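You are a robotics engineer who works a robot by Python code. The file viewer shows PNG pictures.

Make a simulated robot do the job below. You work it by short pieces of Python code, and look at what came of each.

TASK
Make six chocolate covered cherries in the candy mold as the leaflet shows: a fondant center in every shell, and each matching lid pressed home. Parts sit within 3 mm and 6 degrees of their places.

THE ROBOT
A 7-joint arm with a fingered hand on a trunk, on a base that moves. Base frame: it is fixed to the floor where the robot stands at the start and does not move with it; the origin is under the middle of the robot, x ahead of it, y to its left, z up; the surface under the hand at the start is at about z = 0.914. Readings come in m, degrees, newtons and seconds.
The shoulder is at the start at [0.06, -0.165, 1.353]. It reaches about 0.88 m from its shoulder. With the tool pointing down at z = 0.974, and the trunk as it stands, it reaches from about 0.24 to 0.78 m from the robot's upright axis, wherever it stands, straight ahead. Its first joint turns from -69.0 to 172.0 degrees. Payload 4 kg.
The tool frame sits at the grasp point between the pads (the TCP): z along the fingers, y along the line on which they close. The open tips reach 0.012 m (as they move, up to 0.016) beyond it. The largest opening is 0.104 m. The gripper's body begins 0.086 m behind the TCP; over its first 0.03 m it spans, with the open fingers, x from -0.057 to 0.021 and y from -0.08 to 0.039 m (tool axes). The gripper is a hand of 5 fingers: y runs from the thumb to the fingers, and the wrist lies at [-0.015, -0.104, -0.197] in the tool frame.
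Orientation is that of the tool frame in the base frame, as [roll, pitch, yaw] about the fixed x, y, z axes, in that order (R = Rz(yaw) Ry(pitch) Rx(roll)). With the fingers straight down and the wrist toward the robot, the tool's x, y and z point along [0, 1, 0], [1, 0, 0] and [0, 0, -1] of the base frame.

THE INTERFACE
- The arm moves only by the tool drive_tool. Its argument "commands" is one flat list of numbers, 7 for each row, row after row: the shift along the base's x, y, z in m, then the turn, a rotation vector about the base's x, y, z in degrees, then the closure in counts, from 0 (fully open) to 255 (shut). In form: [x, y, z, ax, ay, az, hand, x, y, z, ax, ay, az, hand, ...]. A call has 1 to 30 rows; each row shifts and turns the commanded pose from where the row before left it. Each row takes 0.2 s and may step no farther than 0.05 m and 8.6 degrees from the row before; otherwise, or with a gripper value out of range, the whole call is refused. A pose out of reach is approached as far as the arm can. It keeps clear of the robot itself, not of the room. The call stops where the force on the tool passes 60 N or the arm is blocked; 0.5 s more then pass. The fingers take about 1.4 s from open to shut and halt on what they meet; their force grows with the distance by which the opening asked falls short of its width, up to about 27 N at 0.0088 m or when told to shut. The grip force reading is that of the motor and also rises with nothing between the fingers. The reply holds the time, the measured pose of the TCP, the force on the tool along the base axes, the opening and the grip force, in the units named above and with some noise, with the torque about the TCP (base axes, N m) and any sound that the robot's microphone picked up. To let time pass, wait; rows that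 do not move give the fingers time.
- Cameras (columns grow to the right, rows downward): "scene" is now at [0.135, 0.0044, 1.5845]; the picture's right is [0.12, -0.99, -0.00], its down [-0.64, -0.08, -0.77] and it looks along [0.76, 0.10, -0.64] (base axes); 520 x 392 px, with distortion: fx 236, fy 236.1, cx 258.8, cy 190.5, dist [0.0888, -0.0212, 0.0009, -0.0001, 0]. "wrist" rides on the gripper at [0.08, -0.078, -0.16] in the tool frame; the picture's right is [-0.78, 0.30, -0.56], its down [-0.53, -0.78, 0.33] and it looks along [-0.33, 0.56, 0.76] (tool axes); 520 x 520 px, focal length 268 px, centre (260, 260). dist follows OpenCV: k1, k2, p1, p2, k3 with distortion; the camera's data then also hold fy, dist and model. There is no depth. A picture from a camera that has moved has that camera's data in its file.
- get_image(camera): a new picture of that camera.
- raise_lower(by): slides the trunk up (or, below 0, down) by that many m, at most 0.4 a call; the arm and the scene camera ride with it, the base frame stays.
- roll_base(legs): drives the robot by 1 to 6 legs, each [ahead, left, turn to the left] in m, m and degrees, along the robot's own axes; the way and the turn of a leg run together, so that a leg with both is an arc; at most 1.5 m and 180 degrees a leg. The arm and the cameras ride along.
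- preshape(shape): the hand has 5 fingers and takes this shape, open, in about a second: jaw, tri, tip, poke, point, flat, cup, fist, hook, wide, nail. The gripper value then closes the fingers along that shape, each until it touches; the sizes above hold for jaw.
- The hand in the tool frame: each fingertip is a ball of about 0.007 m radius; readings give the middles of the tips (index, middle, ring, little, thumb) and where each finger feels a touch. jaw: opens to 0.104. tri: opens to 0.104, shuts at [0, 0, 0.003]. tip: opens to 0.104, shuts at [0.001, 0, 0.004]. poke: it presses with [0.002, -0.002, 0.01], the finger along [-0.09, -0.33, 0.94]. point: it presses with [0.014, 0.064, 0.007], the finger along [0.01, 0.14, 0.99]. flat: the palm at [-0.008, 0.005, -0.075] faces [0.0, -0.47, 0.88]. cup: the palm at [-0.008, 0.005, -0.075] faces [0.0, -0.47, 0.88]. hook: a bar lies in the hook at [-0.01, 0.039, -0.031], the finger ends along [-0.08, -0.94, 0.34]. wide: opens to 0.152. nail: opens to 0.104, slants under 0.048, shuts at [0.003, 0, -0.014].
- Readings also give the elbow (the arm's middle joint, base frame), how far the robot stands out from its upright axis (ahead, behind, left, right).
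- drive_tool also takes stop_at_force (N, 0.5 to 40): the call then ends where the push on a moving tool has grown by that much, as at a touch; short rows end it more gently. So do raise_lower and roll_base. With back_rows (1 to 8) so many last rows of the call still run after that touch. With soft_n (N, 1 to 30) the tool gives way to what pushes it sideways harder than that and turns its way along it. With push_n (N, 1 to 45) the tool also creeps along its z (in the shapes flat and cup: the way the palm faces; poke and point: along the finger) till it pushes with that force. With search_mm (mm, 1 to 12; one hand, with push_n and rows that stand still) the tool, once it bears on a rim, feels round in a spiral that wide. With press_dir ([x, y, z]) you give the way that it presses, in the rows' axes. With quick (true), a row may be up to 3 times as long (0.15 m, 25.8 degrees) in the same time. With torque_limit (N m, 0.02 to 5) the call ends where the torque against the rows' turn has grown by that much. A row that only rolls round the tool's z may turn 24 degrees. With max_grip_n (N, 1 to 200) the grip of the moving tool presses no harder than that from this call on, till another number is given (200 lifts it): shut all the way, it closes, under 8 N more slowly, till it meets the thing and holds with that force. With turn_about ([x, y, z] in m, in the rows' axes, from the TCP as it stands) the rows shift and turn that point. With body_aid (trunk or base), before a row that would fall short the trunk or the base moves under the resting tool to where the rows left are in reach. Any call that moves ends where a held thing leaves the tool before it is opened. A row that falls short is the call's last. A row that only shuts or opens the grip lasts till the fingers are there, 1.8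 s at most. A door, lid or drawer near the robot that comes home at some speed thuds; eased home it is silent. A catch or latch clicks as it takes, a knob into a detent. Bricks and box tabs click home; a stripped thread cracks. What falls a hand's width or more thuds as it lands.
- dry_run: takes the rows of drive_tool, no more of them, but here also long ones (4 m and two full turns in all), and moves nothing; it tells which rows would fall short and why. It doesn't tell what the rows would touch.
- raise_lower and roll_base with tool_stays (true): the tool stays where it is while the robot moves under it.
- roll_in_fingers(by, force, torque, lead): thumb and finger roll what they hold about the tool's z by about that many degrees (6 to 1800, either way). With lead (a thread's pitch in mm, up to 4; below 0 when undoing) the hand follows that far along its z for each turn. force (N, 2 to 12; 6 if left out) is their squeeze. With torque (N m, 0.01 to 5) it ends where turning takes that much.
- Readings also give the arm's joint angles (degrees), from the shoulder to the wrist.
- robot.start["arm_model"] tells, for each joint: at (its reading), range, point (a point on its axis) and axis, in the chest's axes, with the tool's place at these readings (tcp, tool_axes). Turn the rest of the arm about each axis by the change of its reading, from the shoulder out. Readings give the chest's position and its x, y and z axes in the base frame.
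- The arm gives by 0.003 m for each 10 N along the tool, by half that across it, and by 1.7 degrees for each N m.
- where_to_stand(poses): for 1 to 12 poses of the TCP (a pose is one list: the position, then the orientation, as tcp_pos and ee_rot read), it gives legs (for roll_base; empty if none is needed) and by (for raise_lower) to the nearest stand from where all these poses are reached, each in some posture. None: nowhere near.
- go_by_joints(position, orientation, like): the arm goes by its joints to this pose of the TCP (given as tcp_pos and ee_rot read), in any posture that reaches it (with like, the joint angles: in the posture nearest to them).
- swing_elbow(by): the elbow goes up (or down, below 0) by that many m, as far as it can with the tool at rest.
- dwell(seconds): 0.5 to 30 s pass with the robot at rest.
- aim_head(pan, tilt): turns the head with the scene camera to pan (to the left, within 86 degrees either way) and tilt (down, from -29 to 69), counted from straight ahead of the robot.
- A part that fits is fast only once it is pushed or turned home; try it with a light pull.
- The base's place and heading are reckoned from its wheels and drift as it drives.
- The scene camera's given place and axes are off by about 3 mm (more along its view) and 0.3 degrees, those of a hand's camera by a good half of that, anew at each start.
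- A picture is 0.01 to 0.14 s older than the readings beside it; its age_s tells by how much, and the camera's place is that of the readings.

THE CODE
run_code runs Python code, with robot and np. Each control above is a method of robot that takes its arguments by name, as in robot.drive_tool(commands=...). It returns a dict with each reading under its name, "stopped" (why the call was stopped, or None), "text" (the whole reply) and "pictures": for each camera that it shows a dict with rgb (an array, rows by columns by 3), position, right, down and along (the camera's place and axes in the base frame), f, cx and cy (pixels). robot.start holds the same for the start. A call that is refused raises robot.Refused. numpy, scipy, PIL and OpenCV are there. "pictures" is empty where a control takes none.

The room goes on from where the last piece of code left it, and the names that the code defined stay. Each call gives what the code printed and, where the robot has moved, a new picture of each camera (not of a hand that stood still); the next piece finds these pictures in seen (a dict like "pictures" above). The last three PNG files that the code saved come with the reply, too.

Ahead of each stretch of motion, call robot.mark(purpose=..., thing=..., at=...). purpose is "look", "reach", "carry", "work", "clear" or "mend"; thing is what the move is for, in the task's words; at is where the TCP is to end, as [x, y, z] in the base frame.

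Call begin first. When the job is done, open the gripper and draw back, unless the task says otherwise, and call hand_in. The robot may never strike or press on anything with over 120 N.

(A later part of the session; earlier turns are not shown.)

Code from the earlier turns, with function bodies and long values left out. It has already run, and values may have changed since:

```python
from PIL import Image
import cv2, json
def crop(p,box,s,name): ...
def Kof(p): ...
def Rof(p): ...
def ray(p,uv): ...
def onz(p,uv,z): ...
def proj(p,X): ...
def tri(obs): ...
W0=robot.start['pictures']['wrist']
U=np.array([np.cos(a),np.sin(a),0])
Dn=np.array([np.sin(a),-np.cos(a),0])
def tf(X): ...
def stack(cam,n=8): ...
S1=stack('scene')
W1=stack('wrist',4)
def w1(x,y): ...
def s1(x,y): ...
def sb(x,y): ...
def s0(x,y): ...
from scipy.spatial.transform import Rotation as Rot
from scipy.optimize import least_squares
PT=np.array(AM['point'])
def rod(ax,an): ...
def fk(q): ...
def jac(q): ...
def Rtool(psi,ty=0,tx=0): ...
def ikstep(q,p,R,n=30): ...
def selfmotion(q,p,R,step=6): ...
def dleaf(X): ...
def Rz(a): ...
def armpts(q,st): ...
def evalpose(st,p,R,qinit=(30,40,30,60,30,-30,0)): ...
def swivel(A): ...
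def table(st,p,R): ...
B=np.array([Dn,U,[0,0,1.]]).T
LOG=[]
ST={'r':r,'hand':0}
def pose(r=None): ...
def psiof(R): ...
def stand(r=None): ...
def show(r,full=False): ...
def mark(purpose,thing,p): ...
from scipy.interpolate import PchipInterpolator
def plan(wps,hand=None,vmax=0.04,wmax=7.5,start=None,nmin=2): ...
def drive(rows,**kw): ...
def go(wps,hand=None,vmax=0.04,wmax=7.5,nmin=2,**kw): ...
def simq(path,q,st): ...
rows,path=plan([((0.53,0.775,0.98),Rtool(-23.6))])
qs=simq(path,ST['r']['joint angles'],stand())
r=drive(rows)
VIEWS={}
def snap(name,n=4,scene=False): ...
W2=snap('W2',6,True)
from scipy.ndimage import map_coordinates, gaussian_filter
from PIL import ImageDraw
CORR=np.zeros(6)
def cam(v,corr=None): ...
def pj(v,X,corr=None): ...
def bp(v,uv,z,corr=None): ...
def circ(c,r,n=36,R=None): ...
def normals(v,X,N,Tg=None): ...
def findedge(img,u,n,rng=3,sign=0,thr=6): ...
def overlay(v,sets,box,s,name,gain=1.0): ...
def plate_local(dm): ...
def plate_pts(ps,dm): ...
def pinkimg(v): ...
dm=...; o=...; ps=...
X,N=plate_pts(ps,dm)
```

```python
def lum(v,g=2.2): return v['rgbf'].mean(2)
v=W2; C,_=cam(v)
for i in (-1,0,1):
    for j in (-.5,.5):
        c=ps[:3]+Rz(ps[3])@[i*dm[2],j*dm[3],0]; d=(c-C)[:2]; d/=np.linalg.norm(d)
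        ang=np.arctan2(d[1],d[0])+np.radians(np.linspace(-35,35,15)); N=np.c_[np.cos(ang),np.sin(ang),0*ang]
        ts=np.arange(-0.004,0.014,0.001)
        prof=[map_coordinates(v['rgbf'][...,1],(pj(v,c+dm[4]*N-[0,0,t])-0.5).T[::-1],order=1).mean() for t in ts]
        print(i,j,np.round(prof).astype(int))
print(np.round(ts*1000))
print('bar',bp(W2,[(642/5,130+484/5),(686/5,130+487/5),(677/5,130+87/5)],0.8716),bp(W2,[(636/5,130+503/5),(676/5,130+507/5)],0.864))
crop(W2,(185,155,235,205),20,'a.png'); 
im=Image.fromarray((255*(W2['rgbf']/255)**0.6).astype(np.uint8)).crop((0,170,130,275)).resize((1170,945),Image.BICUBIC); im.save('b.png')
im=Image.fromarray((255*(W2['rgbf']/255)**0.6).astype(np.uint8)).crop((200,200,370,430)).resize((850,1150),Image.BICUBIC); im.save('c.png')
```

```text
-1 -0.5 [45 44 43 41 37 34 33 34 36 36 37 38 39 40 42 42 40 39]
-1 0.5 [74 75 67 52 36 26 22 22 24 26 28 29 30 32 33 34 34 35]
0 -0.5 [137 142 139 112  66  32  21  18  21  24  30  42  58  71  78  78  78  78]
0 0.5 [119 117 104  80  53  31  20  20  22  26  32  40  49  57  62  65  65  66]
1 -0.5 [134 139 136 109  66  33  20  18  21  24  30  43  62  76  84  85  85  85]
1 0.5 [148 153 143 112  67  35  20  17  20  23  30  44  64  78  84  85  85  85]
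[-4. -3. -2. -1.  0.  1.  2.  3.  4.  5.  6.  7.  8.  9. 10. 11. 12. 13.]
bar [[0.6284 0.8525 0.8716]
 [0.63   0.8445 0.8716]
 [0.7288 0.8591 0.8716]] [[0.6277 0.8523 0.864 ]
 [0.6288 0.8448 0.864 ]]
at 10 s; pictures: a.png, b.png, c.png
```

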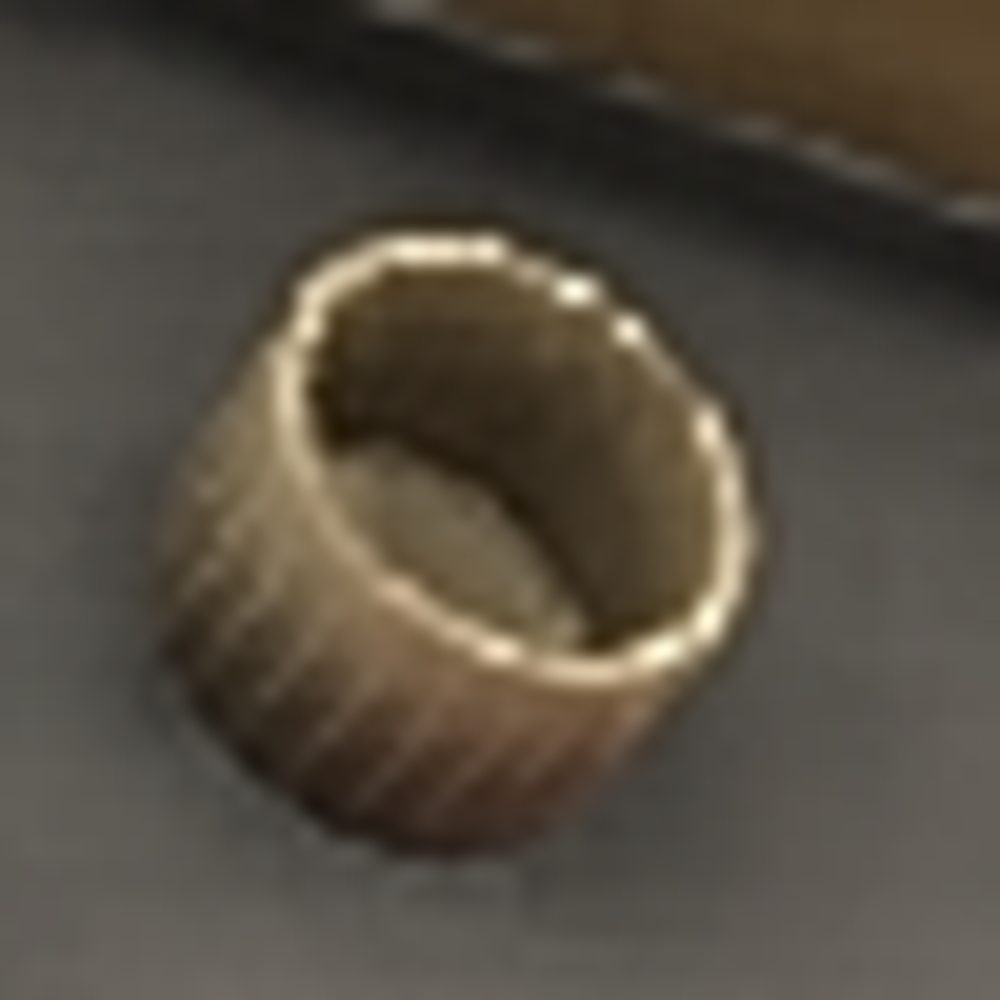

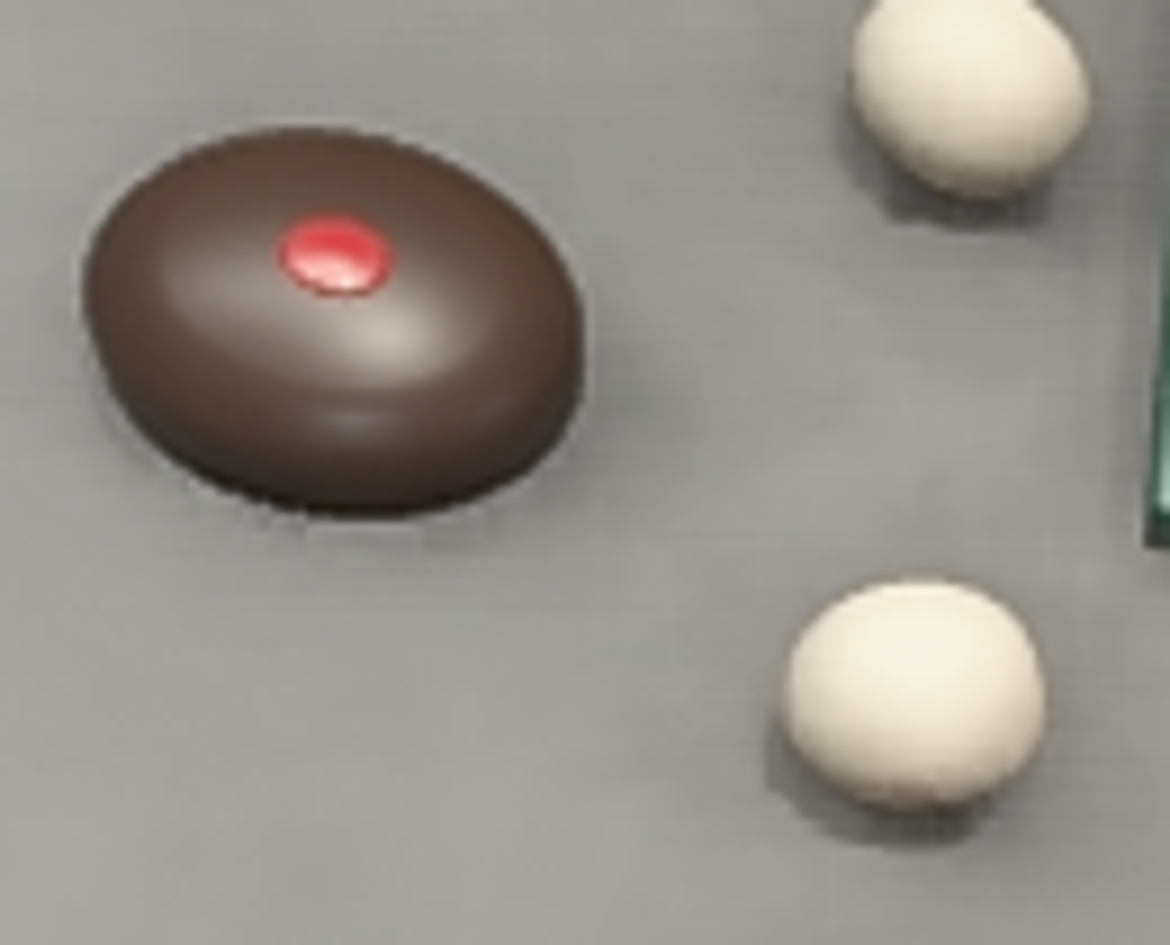

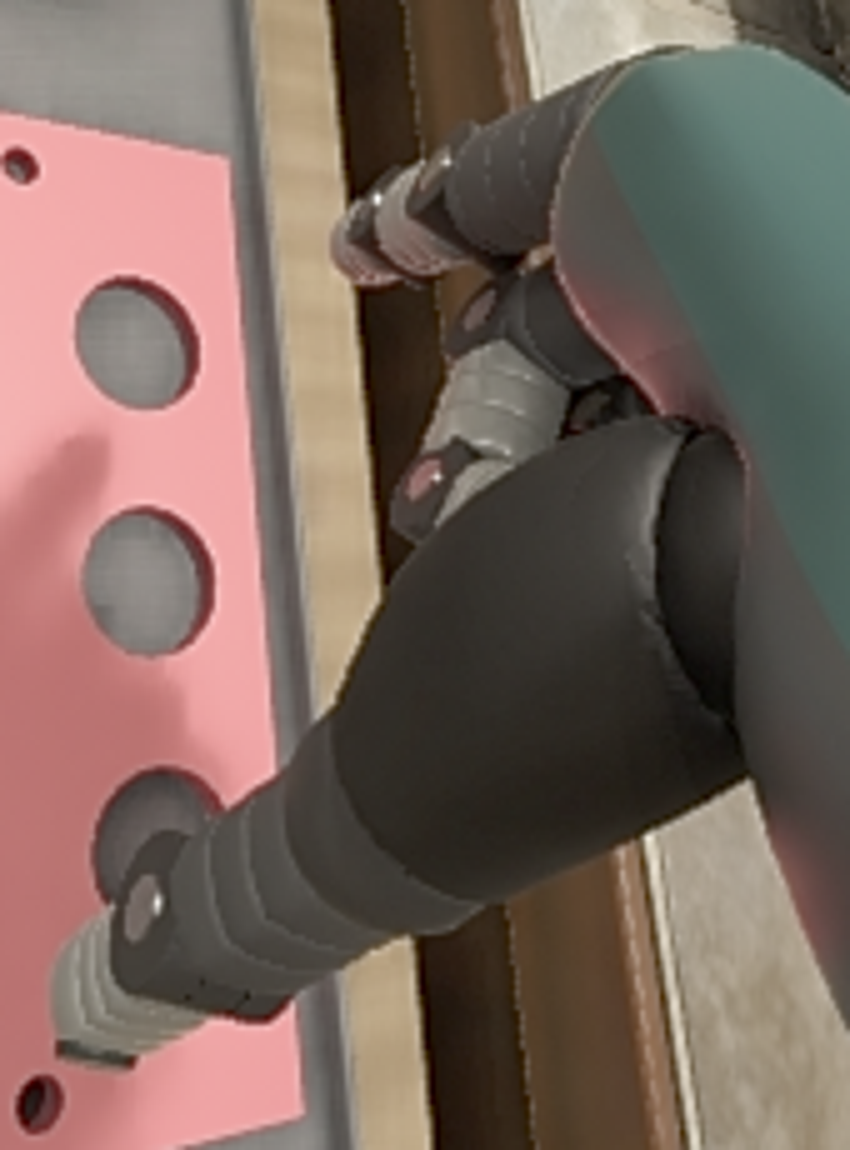

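```python
def legfor(st0,st1):
    th=np.radians(st1[2]-st0[2]); d=(Rz(-st0[2])@np.array([st1[0]-st0[0],st1[1]-st0[1],0]))[:2]
    V=np.array([[np.sin(th)/th,-(1-np.cos(th))/th],[(1-np.cos(th))/th,np.sin(th)/th]])
    return np.r_[np.linalg.solve(V,d),st1[2]-st0[2]]
def simstand(q,st0,st1,p,R,n=15):
    for s in np.linspace(0,1,n+1)[1:]:
        st=np.array(st0)*(1-s)+np.array(st1)*s; q=simq([(p,R)],q,st)[0]
    return q
def rep(q,st,tag):
    A=armpts(q,st); c=min(dleaf(np.linspace(A[3],A[5],25)).min(),dleaf(np.linspace(A[1],A[3],10)).min())
    print('  ',tag,q.round(0),'elb',A[3].round(2),'sw %.0f'%swivel(A),'clear %.3f'%c)
p,R=pose()
for st1 in [(0.06,1.02,60,1.28),(0.06,1.05,55,1.35),(0.06,1.0,55,1.22),(0.06,0.98,50,1.22)]:
    print(st1)
    q=simstand(np.array(ST['r']['joint angles']),stand(),st1,p,R); rep(q,st1,'hover')
    cur=(p,R)
    for tag,w in [('pick',[((0.545,0.766,0.875),Rtool(-23.6))]),('slab',[((0.56,0.8,0.95),Rtool(-10)),((0.67,1.15,0.95),Rtool(65)),((0.677,1.352,0.89),Rtool(73))]),
                  ('shD',[((0.66,1.15,0.95),Rtool(70)),((0.457,0.86,0.88),Rtool(30))]),('holeBL',[((0.66,1.15,0.95),Rtool(70)),((0.695,1.41,0.895),Rtool(85))]),
                  ('shW',[((0.66,1.15,0.95),Rtool(70)),((0.706,0.776,0.88),Rtool(30))]),('holeFL',[((0.66,1.15,0.95),Rtool(70)),((0.64,1.40,0.895),Rtool(90))]),
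                  ('ball3',[((0.64,1.12,0.95),Rtool(70)),((0.407,1.066,0.875),Rtool(45))])]:
        rows,path=plan(w,start=cur); q=simq(path,q,st1)[-1]; cur=path[-1]; rep(q,st1,tag)
```

```text
(0.06, 1.02, 60, 1.28)
   hover [-64.   6.  76. 134.  38. -74.  46.] elb [0.13 0.7  1.13] sw 71 clear 0.398
   pick [-56.   4.  63. 121.  25. -62.  44.] elb [0.13 0.73 1.08] sw 69 clear 0.398
   slab [-81. 123.  37.  78. 113. -11.  -5.] elb [0.57 1.02 1.3 ] sw 131 clear 0.099
   shD [-70.  -2.  55. 129.  63. -42. -18.] elb [0.07 0.72 1.15] sw 87 clear 0.398
   holeBL [ 43.  42. -30.  58.  70. -58. -33.] elb [0.51 1.04 1.1 ] sw 54 clear 0.073
   shW [  84.  125. -129.   82.  147.  -17.  -59.] elb [0.38 0.69 1.29] sw 128 clear 0.398
   holeFL [-89. 127.  51.  72. 132. -21. -39.] elb [0.56 1.05 1.27] sw 123 clear 0.090
   ball3 [-59.  14.  23. 145.  16. -53.  18.] elb [0.17 0.71 1.1 ] sw 68 clear 0.251
(0.06, 1.05, 55, 1.35)
   hover [-64.  10.  63. 125.  31. -62.  47.] elb [0.12 0.72 1.19] sw 76 clear 0.409
   pick [-54.   9.  53. 110.  20. -50.  45.] elb [0.13 0.75 1.14] sw 73 clear 0.401
   slab [-99. 128.  52.  70. 115.  -9. -15.] elb [0.56 1.04 1.31] sw 127 clear 0.098
   shD [-79.  18.  37. 118.  54. -18.  -3.] elb [0.14 0.69 1.27] sw 112 clear 0.413
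   holeBL [-106.  137.   65.   49.  144.  -26.  -56.] elb [0.55 1.09 1.27] sw 120 clear 0.101
   shW [  99.  115. -150.   69.  174.  -18.  -87.] elb [0.41 0.72 1.31] sw 134 clear 0.425
   holeFL [-103.  133.   61.   65.  135.  -19.  -49.] elb [0.56 1.06 1.29] sw 120 clear 0.090
   ball3 [-59.  22.  14. 132.  10. -40.  24.] elb [0.19 0.72 1.17] sw 80 clear 0.251
(0.06, 1.0, 55, 1.22)
   hover [-58.  17.  82. 141.  43. -91.  47.] elb [0.17 0.67 1.05] sw 61 clear 0.393
   pick [-53.  11.  65. 131.  27. -76.  45.] elb [0.14 0.7  1.01] sw 62 clear 0.393
   slab [-76. 130.  40.  77. 113. -18.  -3.] elb [0.56 1.   1.26] sw 128 clear 0.096
   shD [-61.  -1.  65. 140.  61. -61. -13.] elb [0.07 0.71 1.05] sw 70 clear 0.393
   holeBL [ 54.  36. -34.  55.  66. -64. -31.] elb [0.52 1.04 1.07] sw 49 clear 0.084
   shW [  65.  122. -111.   91.  141.  -15.  -45.] elb [0.38 0.66 1.28] sw 131 clear 0.393
   holeFL [-82. 135.  50.  71. 132. -26. -34.] elb [0.56 1.03 1.24] sw 122 clear 0.082
   ball3 [-49.  25.  20. 153.  17. -71.  25.] elb [0.22 0.69 1.01] sw 56 clear 0.251
(0.06, 0.98, 50, 1.22)
   hover [-53.  25.  75. 143.  39. -96.  52.] elb [0.19 0.64 1.04] sw 59 clear 0.409
   pick [-51.  18.  57. 134.  23. -79.  51.] elb [0.16 0.66 1.01] sw 61 clear 0.401
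   slab [-81. 140.  46.  70. 117. -21.  -6.] elb [0.55 0.99 1.25] sw 127 clear 0.093
   shD [-61.   8.  56. 143.  52. -60.  -3.] elb [0.08 0.66 1.05] sw 70 clear 0.413
   holeBL [ 60.  25. -36.  44.  63. -63. -35.] elb [0.5  1.05 1.08] sw 44 clear 0.071
   shW [  53.  115. -100.   95.  133.  -11.  -33.] elb [0.4  0.64 1.29] sw 133 clear 0.417
   holeFL [-87. 145.  58.  62. 130. -31. -34.] elb [0.55 1.03 1.23] sw 119 clear 0.076
   ball3 [-38.  48.   3. 152.  12. -74.  46.] elb [0.33 0.66 1.03] sw 64 clear 0.251
at 10 s; pictures: none, as the robot has not moved
```

```python
p,R=pose()
for st1 in [(0.06,1.10,35,1.25),(0.06,1.10,35,1.32),(0.06,1.12,25,1.28),(0.06,1.07,42,1.27)]:
    print(st1)
    q=simstand(np.array(ST['r']['joint angles']),stand(),st1,p,R); rep(q,st1,'hover')
    cur=(p,R)
    for tag,w in [('pick',[((0.545,0.766,0.875),Rtool(-23.6))]),('slab',[((0.56,0.8,0.95),Rtool(-10)),((0.67,1.15,0.95),Rtool(65)),((0.677,1.352,0.89),Rtool(73))]),
                  ('shD',[((0.66,1.15,0.95),Rtool(70)),((0.457,0.86,0.88),Rtool(45))]),('holeBL',[((0.66,1.15,0.95),Rtool(70)),((0.695,1.41,0.895),Rtool(85))]),
                  ('shW',[((0.66,1.15,0.95),Rtool(70)),((0.706,0.776,0.88),Rtool(45))]),('holeFL',[((0.66,1.15,0.95),Rtool(70)),((0.64,1.40,0.895),Rtool(90))]),
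                  ('ball3',[((0.64,1.12,0.95),Rtool(70)),((0.407,1.066,0.875),Rtool(70))]),('holeFL',[((0.66,1.15,0.95),Rtool(80)),((0.64,1.40,0.895),Rtool(90))])]:
        rows,path=plan(w,start=cur,vmax=0.015,wmax=3); q=simq(path,q,st1)[-1]; cur=path[-1]; rep(q,st1,tag)
```

```text
(0.06, 1.1, 35, 1.25)
   hover [-51.  32.  68. 130.  41. -83.  39.] elb [0.14 0.72 1.07] sw 60 clear 0.399
   pick [-47.  27.  53. 120.  29. -68.  38.] elb [0.13 0.75 1.04] sw 62 clear 0.399
   slab [-83. 145.  45.  76. 123. -17. -19.] elb [0.54 1.02 1.27] sw 128 clear 0.089
   shD [-66.  28.  55. 124.  82. -53. -39.] elb [0.08 0.71 1.12] sw 82 clear 0.399
   holeBL [-92. 153.  60.  54. 137. -33. -47.] elb [0.53 1.07 1.23] sw 118 clear 0.085
   shW [-33.  63.  37.  68.  99. -59. -56.] elb [0.33 0.71 1.12] sw 77 clear 0.399
   holeFL [-87. 149.  54.  70. 135. -26. -43.] elb [0.54 1.04 1.25] sw 121 clear 0.077
   ball3 [-55. 131. -22. 141. 129.  43. -44.] elb [0.5  0.9  1.36] sw 173 clear 0.251
   holeFL [-72. 178.  -1.  70.  66.  34.  67.] elb [0.48 1.18 1.33] sw -180 clear 0.075
(0.06, 1.1, 35, 1.32)
   hover [-54.  29.  57. 126.  34. -70.  43.] elb [0.12 0.72 1.14] sw 68 clear 0.409
   pick [-46.  27.  44. 111.  23. -57.  42.] elb [0.13 0.75 1.11] sw 67 clear 0.401
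   slab [ 40.  28. -38.  67.  57. -56. -24.] elb [0.46 1.   1.1 ] sw 49 clear 0.070
   shD [-71.  36.  41. 116.  83. -34. -42.] elb [0.12 0.69 1.22] sw 98 clear 0.428
   holeBL [ 52.  18. -39.  44.  67. -58. -47.] elb [0.47 1.08 1.13] sw 44 clear 0.035
   shW [-26.  66.  16.  59. 113. -49. -67.] elb [0.35 0.72 1.19] sw 90 clear 0.428
   holeFL [ 45.  23. -42.  62.  66. -60. -40.] elb [0.46 1.04 1.11] sw 48 clear 0.042
   ball3 [-28.  87. -33. 131.  -6. -22.  63.] elb [0.4  0.73 1.29] sw 128 clear 0.251
   holeFL [ 46.  24. -43.  62.  67. -59. -40.] elb [0.47 1.04 1.11] sw 49 clear 0.042
(0.06, 1.12, 25, 1.28)
   hover [-45.  41.  53. 126.  37. -78.  41.] elb [0.13 0.72 1.1 ] sw 62 clear 0.409
   pick [-40.  37.  39. 114.  26. -64.  41.] elb [0.13 0.74 1.07] sw 64 clear 0.401
   slab [ 47.  20. -42.  67.  57. -62. -25.] elb [0.45 1.01 1.07] sw 45 clear 0.071
   shD [-63.  42.  43. 119.  81. -46. -38.] elb [0.09 0.69 1.16] sw 87 clear 0.428
   holeBL [ 58.   9. -43.  42.  66. -62. -47.] elb [0.46 1.09 1.11] sw 42 clear 0.034
   shW [  0.  68.  -3.  60. 105. -55. -61.] elb [0.33 0.72 1.16] sw 82 clear 0.424
   holeFL [ 51.  15. -46.  61.  66. -65. -41.] elb [0.46 1.05 1.08] sw 45 clear 0.042
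   ball3 [-33.  81. -14. 134.  39. -28.  14.] elb [0.31 0.69 1.22] sw 107 clear 0.251
   holeFL [ 51.  15. -46.  61.  66. -65. -40.] elb [0.46 1.04 1.08] sw 46 clear 0.042
(0.06, 1.07, 42, 1.27)
   hover [-56.  24.  69. 132.  38. -79.  43.] elb [0.13 0.71 1.1 ] sw 64 clear 0.406
   pick [-50.  20.  54. 120.  26. -65.  41.] elb [0.13 0.74 1.06] sw 64 clear 0.401
   slab [-85. 140.  45.  75. 119. -15. -14.] elb [0.55 1.02 1.28] sw 128 clear 0.093
   shD [-71.  22.  52. 125.  80. -46. -37.] elb [0.09 0.69 1.16] sw 89 clear 0.406
   holeBL [-95. 148.  60.  53. 137. -31. -46.] elb [0.54 1.07 1.24] sw 118 clear 0.090
   shW [  48.  101. -102.   71.  181.  -31.  -95.] elb [0.41 0.72 1.3 ] sw 141 clear 0.406
   holeFL [ 47.  31. -41.  69.  67. -62. -32.] elb [0.49 1.02 1.08] sw 52 clear 0.062
   ball3 [ 33.  97. -93. 140.  -9. -26.  74.] elb [0.43 0.73 1.29] sw 133 clear 0.251
   holeFL [ 47.  31. -41.  69.  67. -63. -32.] elb [0.49 1.02 1.08] sw 52 clear 0.062
at 10 s; pictures: none, as the robot has not moved
```

```python
def shoulder(st): return np.array([st[0],st[1],st[3]])+Rz(st[2])@PT[1]
L1=np.linalg.norm(PT[3]-PT[1]);L2=np.linalg.norm(PT[5]-PT[3]);print(L1,L2)
def elbow_at(S,W,sw):
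    d=np.linalg.norm(W-S); a=(W-S)/d; x=(L1**2-L2**2+d*d)/(2*d); h=np.sqrt(max(L1**2-x*x,0))
    dn=np.array([0,0,-1.]); dn=dn-a*(dn@a); dn/=np.linalg.norm(dn); rt=np.cross(dn,a)
    return S+x*a+h*(np.cos(np.radians(sw))*dn+np.sin(np.radians(sw))*rt),d
for hd in (35,45):
  for Ub in (0.92,0.96,1.0,1.04,1.08):
    line=''
    for z in (1.16,1.2,1.24,1.28):
        st=(0.065,Ub,hd,z);S=shoulder(st); best=(0,0,0)
        for WD in np.arange(0.64,0.73,0.01):
            W=np.array([WD,1.305,1.09]); cs=[]
            for sw in (42,55,70):
                E,d=elbow_at(S,W,sw); cs.append(min(dleaf(np.linspace(E,W,25)).min(),dleaf(np.linspace(S,E,10)).min()))
            if d<0.635 and min(cs)>best[0]: best=(min(cs),WD,d)
        line+='  z%.2f c%.3f WD%.2f d%.2f |'%(z,*best)
    print(hd,Ub,line)
```

```text
0.3406862045930243 0.3206646067154902
35 0.92   z1.16 c0.000 WD0.00 d0.00 |  z1.20 c0.000 WD0.00 d0.00 |  z1.24 c0.000 WD0.00 d0.00 |  z1.28 c0.000 WD0.00 d0.00 |
35 0.96   z1.16 c0.055 WD0.65 d0.63 |  z1.20 c0.045 WD0.64 d0.63 |  z1.24 c0.000 WD0.00 d0.00 |  z1.28 c0.000 WD0.00 d0.00 |
35 1.0   z1.16 c0.070 WD0.68 d0.63 |  z1.20 c0.060 WD0.67 d0.62 |  z1.24 c0.049 WD0.66 d0.63 |  z1.28 c0.036 WD0.65 d0.63 |
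35 1.04   z1.16 c0.080 WD0.69 d0.61 |  z1.20 c0.070 WD0.69 d0.61 |  z1.24 c0.058 WD0.68 d0.62 |  z1.28 c0.045 WD0.67 d0.62 |
35 1.08   z1.16 c0.087 WD0.70 d0.59 |  z1.20 c0.076 WD0.70 d0.60 |  z1.24 c0.064 WD0.69 d0.60 |  z1.28 c0.051 WD0.69 d0.61 |
45 0.92   z1.16 c0.060 WD0.65 d0.63 |  z1.20 c0.050 WD0.64 d0.63 |  z1.24 c0.000 WD0.00 d0.00 |  z1.28 c0.000 WD0.00 d0.00 |
45 0.96   z1.16 c0.077 WD0.68 d0.62 |  z1.20 c0.067 WD0.68 d0.63 |  z1.24 c0.055 WD0.67 d0.63 |  z1.28 c0.042 WD0.66 d0.63 |
45 1.0   z1.16 c0.088 WD0.70 d0.61 |  z1.20 c0.078 WD0.70 d0.62 |  z1.24 c0.066 WD0.69 d0.62 |  z1.28 c0.053 WD0.68 d0.62 |
45 1.04   z1.16 c0.096 WD0.71 d0.60 |  z1.20 c0.085 WD0.71 d0.60 |  z1.24 c0.073 WD0.70 d0.60 |  z1.28 c0.060 WD0.70 d0.62 |
45 1.08   z1.16 c0.100 WD0.72 d0.59 |  z1.20 c0.089 WD0.72 d0.59 |  z1.24 c0.076 WD0.71 d0.59 |  z1.28 c0.063 WD0.71 d0.60 |
at 10 s; pictures: none, as the robot has not moved
```

```python
ST1=(0.062,1.06,45,1.21)
leg=legfor(stand(),ST1); print(leg)
mark('reach','pink mold plate',pose()[0])
r=show(robot.roll_base(legs=[[float(x) for x in leg]],tool_stays=True))
if r['stopped'] is None:
    r=show(robot.raise_lower(by=float(ST1[3]-stand()[3]),tool_stays=True))
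```

```text
[-0.0078 -0.1865 43.2   ]
t 16.8 tcp [0.5231 0.7682 0.98  ] psi -24.2 zax [-0.002  0.003 -1.   ] F [-0.2, -0.3, 1.2] T [0.0, -0.02, -0.03] gap 0.104 gf 0.1 stopped None
   q [-58.3, 18.0, 57.2, 127.4, 27.3, -65.7, 47.1] elbow [0.11  0.719 1.175] stand [ 0.061  1.062 44.2    1.351]
t 19.5 tcp [0.5229 0.7686 0.9803] psi -24.5 zax [ 0.001  0.005 -1.   ] F [-0.3, -0.2, 0.4] T [-0.01, -0.01, 0.01] gap 0.104 gf 0.1 stopped None
   q [-66.2, 25.6, 82.1, 136.8, 49.1, -82.6, 48.1] elbow [0.136 0.683 1.089] stand [ 0.059  1.062 44.2    1.21 ]
at 20 s; pictures: scene, wrist
```

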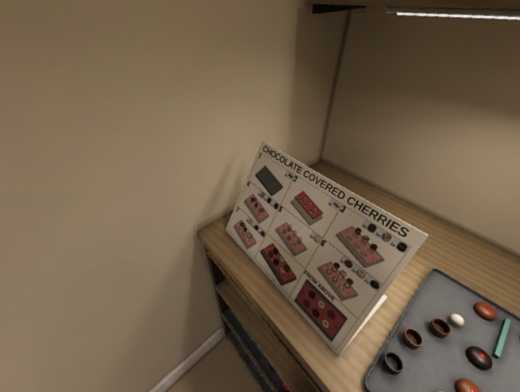

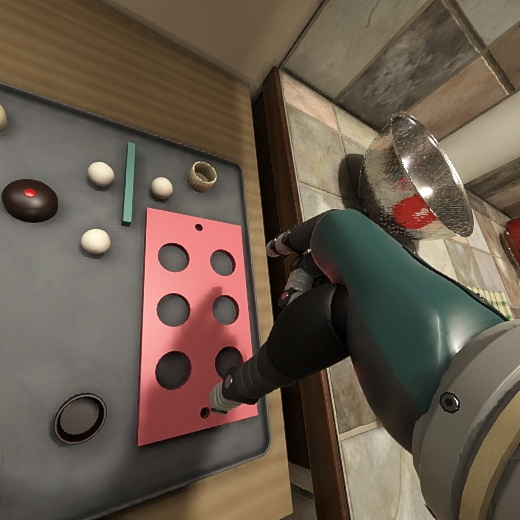

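```python
S3=stack('scene',10); VIEWS['S3']=S3
crop(S3,(215,135,435,365),5,'a.png')
cs=np.array([(262.5,142),(428,234),(338,355),(225,229)])
und=lambda v,uv: cv2.undistortPoints(np.array(uv,float).reshape(-1,1,2),Kof(v),v['dist']).reshape(-1,2)
Hh=cv2.getPerspectiveTransform(np.float32([(0,0),(1400,0),(1400,990),(0,990)]),np.float32(und(S3,cs)))
gx,gy=np.meshgrid(np.arange(1400),np.arange(990)); x=cv2.perspectiveTransform(np.float32(np.dstack([gx,gy])),Hh); r2=(x**2).sum(2,keepdims=True)
uv=(x*(1+S3['dist'][0]*r2+S3['dist'][1]*r2**2)*236+[258.8-0.5,190.5-0.5]).astype(np.float32)
im=cv2.remap(S3['rgbf'].astype(np.float32),uv[...,0],uv[...,1],cv2.INTER_LANCZOS4); im=im+0.8*(im-cv2.GaussianBlur(im,(0,0),6))
Image.fromarray(np.clip(im*1.6,0,255).astype(np.uint8)).save('b.png')
mark('look','parts on the tray',pose()[0])
r=show(robot.aim_head(pan=-38,tilt=42))
```

```text
t 21.0 tcp [0.5229 0.7687 0.9798] psi -24.3 zax [-0.     0.004 -1.   ] F [0.9, -0.6, 0.2] T [0.01, 0.02, -0.01] gap 0.104 gf 0.1 stopped None
   q [-66.2, 25.6, 82.0, 136.8, 48.9, -82.6, 48.1] elbow [0.136 0.683 1.089] stand [ 0.059  1.062 44.2    1.21 ]
at 21 s; pictures: scene, wrist, a.png, b.png
```

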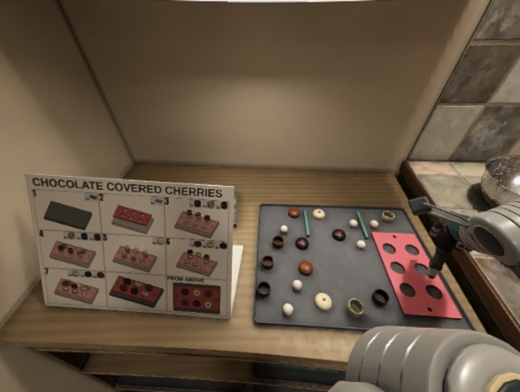

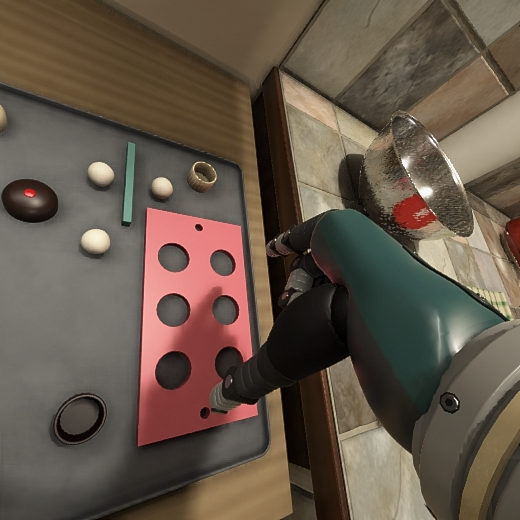

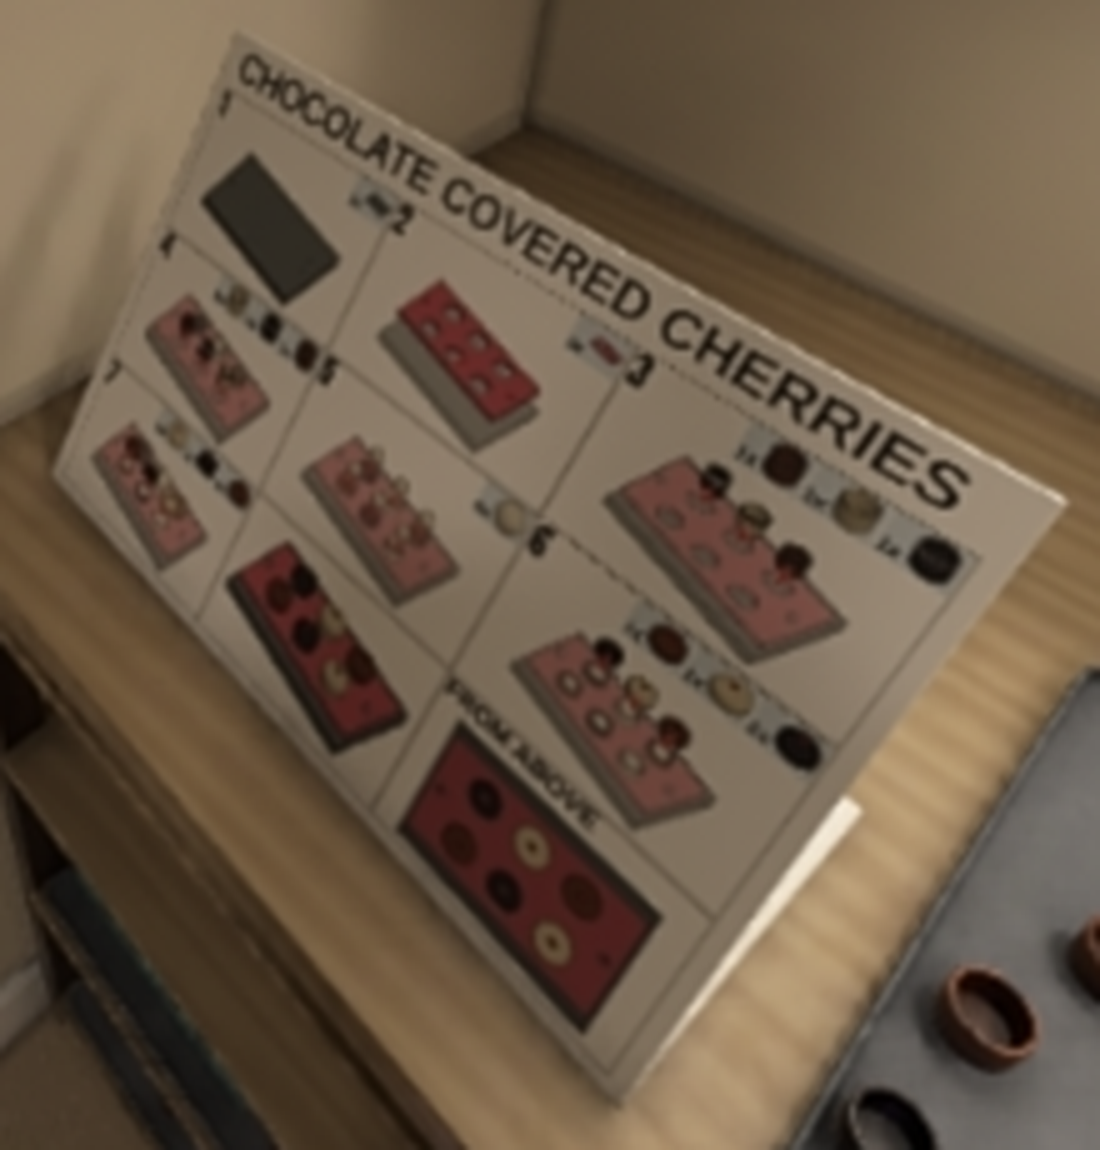

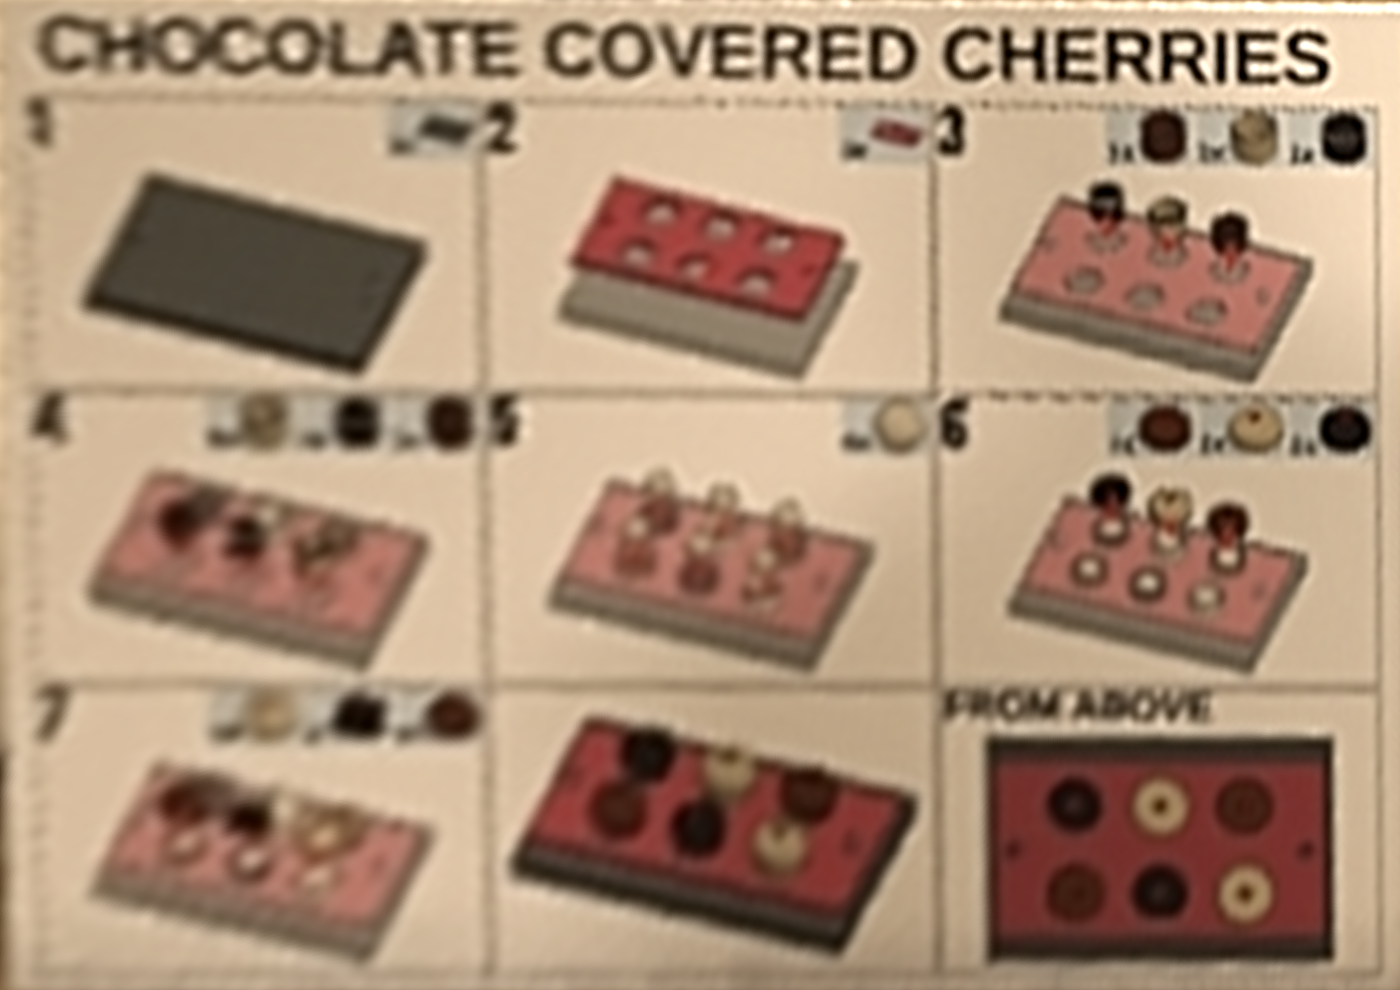

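```python
W3=snap('W3',6,True); S4=VIEWS['W3_s']
def fitplate(v,ps,dm,free=(0,1,3),mask=None):
    ps=np.array(ps,float); free=list(free)
    for it in range(6):
        X,N=plate_pts(ps,dm); u,n=normals(v,X,N); e,ok=findedge(pinkimg(v),u,n,rng=8 if it<2 else (4 if it<3 else 2),sign=-1,thr=15)
        def res(x):
            p=ps.copy(); p[free]=x; return ((pj(v,plate_pts(p,dm)[0])-e)*n).sum(1)[ok]
        o=least_squares(res,ps[free],loss='cauchy',f_scale=1 if it<3 else 0.3,x_scale=np.array([1e-3]*3+[0.3])[free]); ps[free]=o.x
    return ps,np.median(np.abs(o.fun)),ok.sum()
ps2=ps.copy()
ps3,e,n=fitplate(W3,ps,dm); print(ps3,e,n)
def sphere_outline(v,c,r,n=40):
    C,_=cam(v); d=np.array(c)-C; L=np.linalg.norm(d); a=d/L; e1=np.cross(a,[0.1,0.2,1.]); e1/=np.linalg.norm(e1); e2=np.cross(a,e1)
    t=np.arange(n)*2*np.pi/n; N=np.outer(np.cos(t),e1)+np.outer(np.sin(t),e2)
    return np.array(c)-a*r*r/L+N*r*np.sqrt(1-(r/L)**2),N,np.cross(a,N)
def tips(r=None):
    r=r or ST['r']; p,R=pose(r); return p+np.array(r['fingertips'])@R.T
tp=tips()
overlay(W3,[(pj(W3,sphere_outline(W3,tp[0],0.007)[0]),'lime')],(250,215,310,275),16,'a.png',1.6)
overlay(W3,[(pj(W3,sphere_outline(W3,tp[4],0.007)[0]),'lime')],(195,365,255,425),16,'b.png',1.6)
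crop(S4,(380,170,520,330),7,'c.png')
p,R=pose(); C,Rc=cam(W3); print('mount',R.T@(C-p),'\n',R.T@Rc)
print(ST['r']['fingertips'])
```

```text
[0.5439 0.7632 0.8716 3.9368] 0.2805369080654494 269
mount [ 0.0784 -0.0761 -0.1585] 
 [[-0.7749 -0.5358 -0.3354]
 [ 0.297  -0.777   0.555 ]
 [-0.558   0.3304  0.7613]]
[[0.0004, 0.0579, 0.002], [-0.0081, -0.0017, -0.0459], [-0.0248, -0.0069, -0.0548], [-0.0373, -0.0079, -0.0618], [0.0, -0.0602, 0.0022]]
at 21 s; pictures: a.png, b.png, c.png
```

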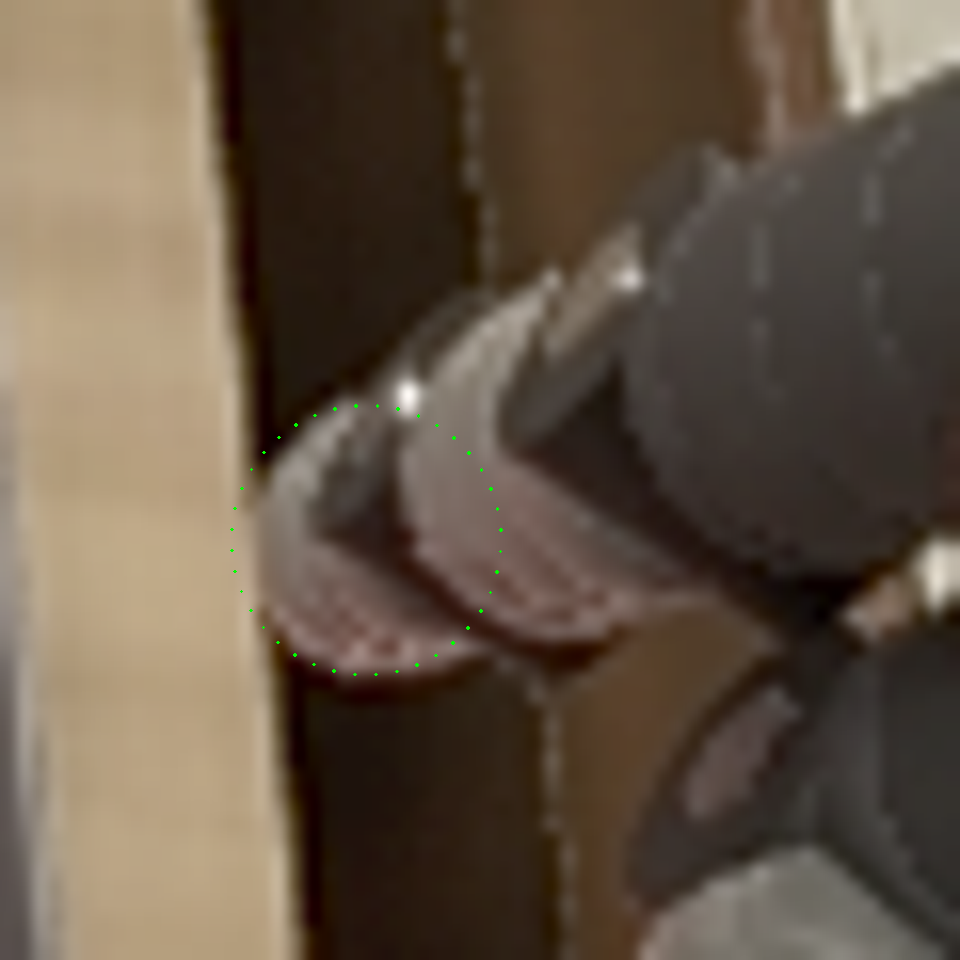

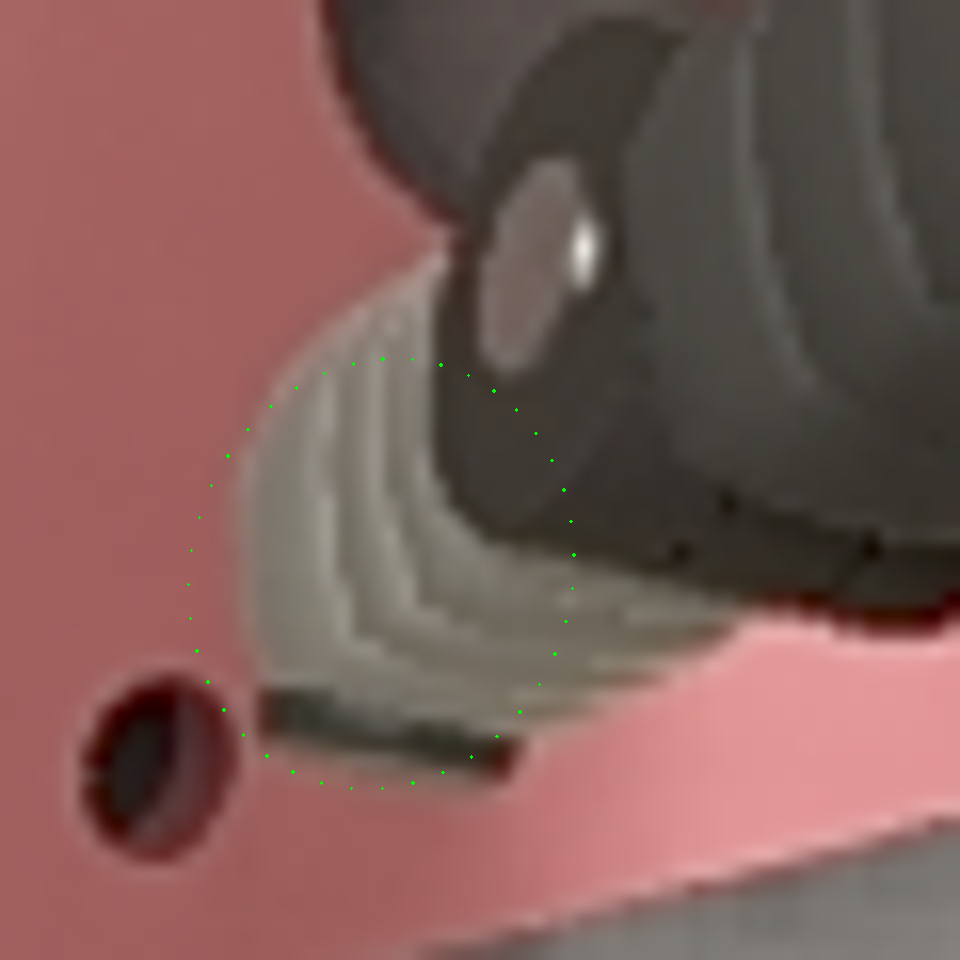

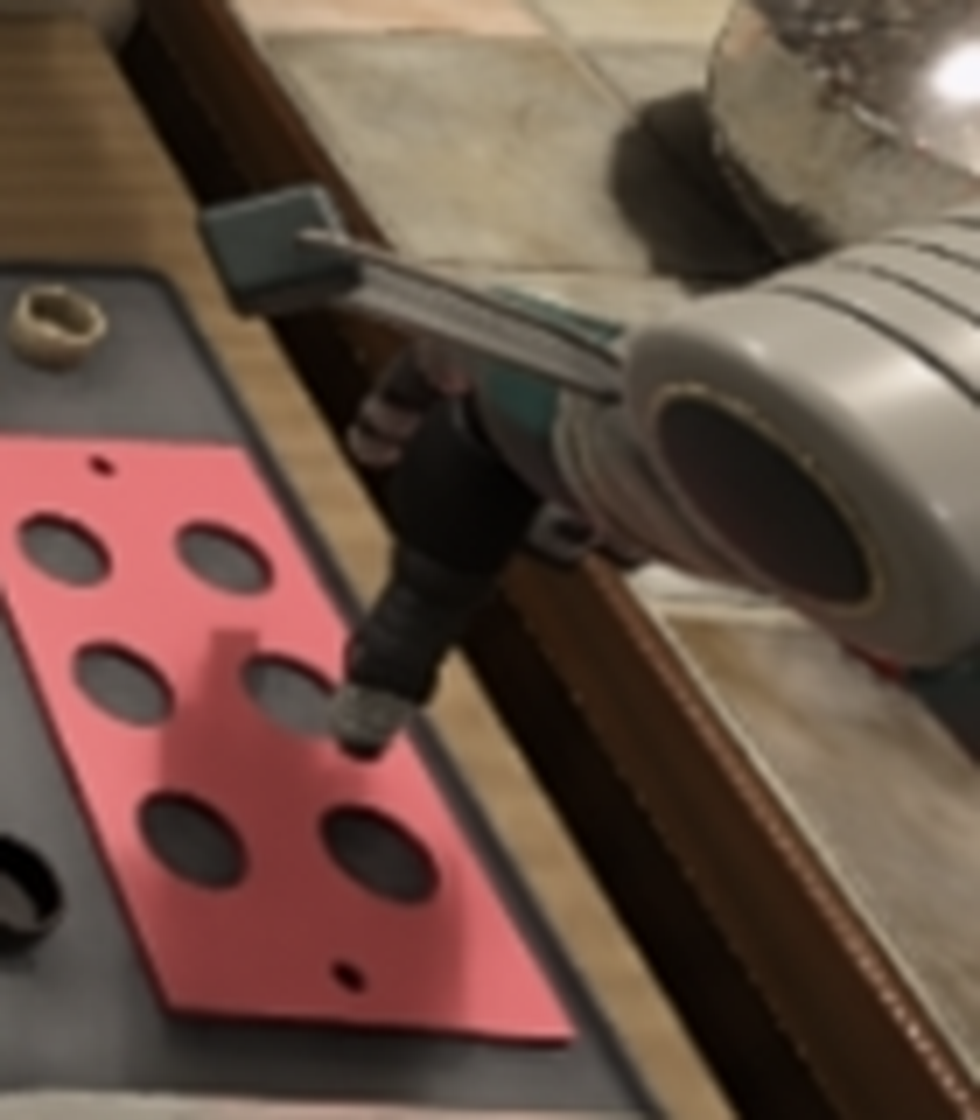

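```python
for i in range(5):
    g=robot.get_image(camera='wrist'); w=g['pictures']['wrist']; print(w['position'],w['right'],w['along'],w['age_s'])
print(g['text'],g['taken'])
for rr,v in [(robot.start,W0),(LOG[1],W2),(LOG[-1],W3)]:
    p,R=pose(rr); C,Rc=cam(v); print('mount',R.T@(C-p),Rot.from_matrix(R.T@Rc).as_rotvec(degrees=True))
for v in (W1,W2,W3):
    X,N=plate_pts(ps3 if v is W3 else ps2,dm); u,n=normals(v,X,N); e,ok=findedge(pinkimg(v),u,n,rng=2,sign=-1,thr=15)
    def res(x):
        P=plate_local(dm)[0]@(Rot.from_rotvec([x[4],x[5],0]).as_matrix()@Rz(x[3])).T+x[:3]; return ((pj(v,P)-e)*n).sum(1)[ok]
    o=least_squares(res,np.r_[ps3,0,0],loss='cauchy',f_scale=0.3,x_scale=[1e-3]*3+[0.3,0.005,0.005]); print(o.x[:4],np.degrees(o.x[4:]),np.median(np.abs(o.fun)))
```

```text
[ 0.9968 -0.0288  1.1387] [-0.7589 -0.3409  0.5547] [-0.3013 -0.5713 -0.7633] 0.112
[ 0.9968 -0.0288  1.1387] [-0.7589 -0.3409  0.5547] [-0.3013 -0.5713 -0.7633] 0.112
[ 0.9968 -0.0288  1.1387] [-0.7589 -0.3409  0.5547] [-0.3013 -0.5713 -0.7633] 0.112
[ 0.9968 -0.0288  1.1387] [-0.7589 -0.3409  0.5547] [-0.3013 -0.5713 -0.7633] 0.112
[ 0.9968 -0.0288  1.1387] [-0.7589 -0.3409  0.5547] [-0.3013 -0.5713 -0.7633] 0.112
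taken 
mount [ 0.0805 -0.0762 -0.1603] [-38.5122  38.3158 143.6469]
mount [ 0.0806 -0.0768 -0.1601] [-38.5866  38.5311 143.6181]
mount [ 0.0784 -0.0761 -0.1585] [-38.7096  38.3606 143.5543]
[0.5458 0.766  0.8699 3.9025] [-0.1548 -0.233 ] 0.10397193043798912
[0.5452 0.7658 0.8717 3.8887] [-0.1825 -0.0728] 0.07911408476287884
[0.5443 0.7625 0.8696 3.9202] [-0.2693 -0.0391] 0.07634092843534689
at 21 s; pictures: none, as the robot has not moved
```

```python
for rr in LOG:
    p,R=pose(rr); print(rr['time'],p,rr['ee_rot'],list(rr['pictures'].keys()))
    if 'wrist' in rr['pictures']:
        C,Rc=cam(rr['pictures']['wrist']); print('   C',C,'mount',R.T@(C-p),Rot.from_matrix(R.T@Rc).as_rotvec(degrees=True))
    st=rr; q=rr['joint angles']; pp,RR,_,_=fk(q); Rch=np.array(rr['chest axes']).T; print('   fk',B.T@(np.array(rr['chest position'])+Rch@pp))
C,Rc=cam(W3)
for rr in LOG[-3:]:
    p,R=pose(rr); print('mount',R.T@(C-p),Rot.from_matrix(R.T@Rc).as_rotvec(degrees=True))
C,Rc=cam(W2); print(C); C,Rc=cam(W1); p,R=pose(LOG[0]); print('mount W1',R.T@(C-p),Rot.from_matrix(R.T@Rc).as_rotvec(degrees=True))
print(cam(seen['wrist'])[0],cam(W3)[0])
```

```text
7.5 [0.3412 0.8014 1.1757] [180.0, -0.1, 29.2] []
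   fk [0.3408 0.8055 1.1762]
10.5 [0.5299 0.7736 0.9794] [-179.6, -0.1, 4.1] []
   fk [0.5295 0.777  0.9802]
16.8 [0.5231 0.7682 0.98  ] [-179.8, -0.1, 3.3] []
   fk [0.5214 0.7699 0.9809]
19.5 [0.5229 0.7686 0.9803] [-179.9, -0.3, 3.0] []
   fk [0.5195 0.7705 0.9812]
21.0 [0.5229 0.7687 0.9798] [-179.9, -0.2, 3.2] []
   fk [0.5195 0.7701 0.981 ]
mount [ 0.0786 -0.0767 -0.1583] [-38.6737  38.5087 143.6779]
mount [ 0.0785 -0.0764 -0.1579] [-38.7314  38.359  143.3219]
mount [ 0.0784 -0.0761 -0.1585] [-38.7096  38.3606 143.5543]
[0.4924 0.8774 1.1402]
mount W1 [ 0.0785 -0.0786 -0.1588] [-38.4389  38.4922 143.5313]
[0.4858 0.8709 1.1387] [0.4858 0.8709 1.1387]
at 21 s; pictures: none, as the robot has not moved
```

```python
diag=np.degrees(np.arctan2(dm[3],2*dm[2])); print(diag)
mark('reach','pink mold plate',(0.5445,0.7640,0.8745))
r=go([((0.5445,0.7640,0.897),Rtool(3.93-diag))],vmax=0.025)
W4=snap('W4',4)
p,R=pose(); C,Rc=cam(W4); print('mount',R.T@(C-p),Rot.from_matrix(R.T@Rc).as_rotvec(degrees=True)); print(r['fingertips'])
ps4,e,n=fitplate(W4,ps3,dm,free=(0,1,2,3)); print(ps4,e,n)
tp=tips(); print(tp[[0,4]])
for i in (-1,1): print(ps4[:3]+Rz(ps4[3])@[i*dm[2],-i*dm[3]/2,0])
overlay(W4,[(pj(W4,plate_pts(ps4,dm)[0]),'lime'),(pj(W4,sphere_outline(W4,tp[0],0.007)[0]),'cyan'),(pj(W4,sphere_outline(W4,tp[4],0.007)[0]),'cyan')],(130,160,380,500),3.4,'a.png',1.3)
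```

```text
27.41383591196543
t 23.3 tcp [0.5454 0.7632 0.8968] psi -23.4 zax [-0.001 -0.002 -1.   ] F [-0.8, 0.2, -0.7] T [-0.02, 0.03, 0.04] gap 0.104 gf 0.1 stopped None
   q [-46.7, 19.0, 68.7, 129.0, 33.1, -80.9, 34.2] elbow [0.143 0.742 0.989] stand [ 0.06   1.063 44.2    1.21 ]
    joints allow a turn about the tool's z of: [50.0, -200.0]
mount [ 0.0797 -0.0791 -0.1599] [-38.5122  38.4195 143.6582]
[[0.0004, 0.0579, 0.002], [-0.0081, -0.0017, -0.0459], [-0.0248, -0.0069, -0.0548], [-0.0373, -0.0079, -0.0618], [0.0, -0.0602, 0.0022]]
[0.5424 0.7649 0.8716 3.8229] 0.1570024043521527 233
[[0.5987 0.7406 0.8948]
 [0.4902 0.7871 0.8946]]
[0.4844 0.7903 0.8716]
[0.6004 0.7396 0.8716]
at 23 s; pictures: scene, wrist, a.png
```

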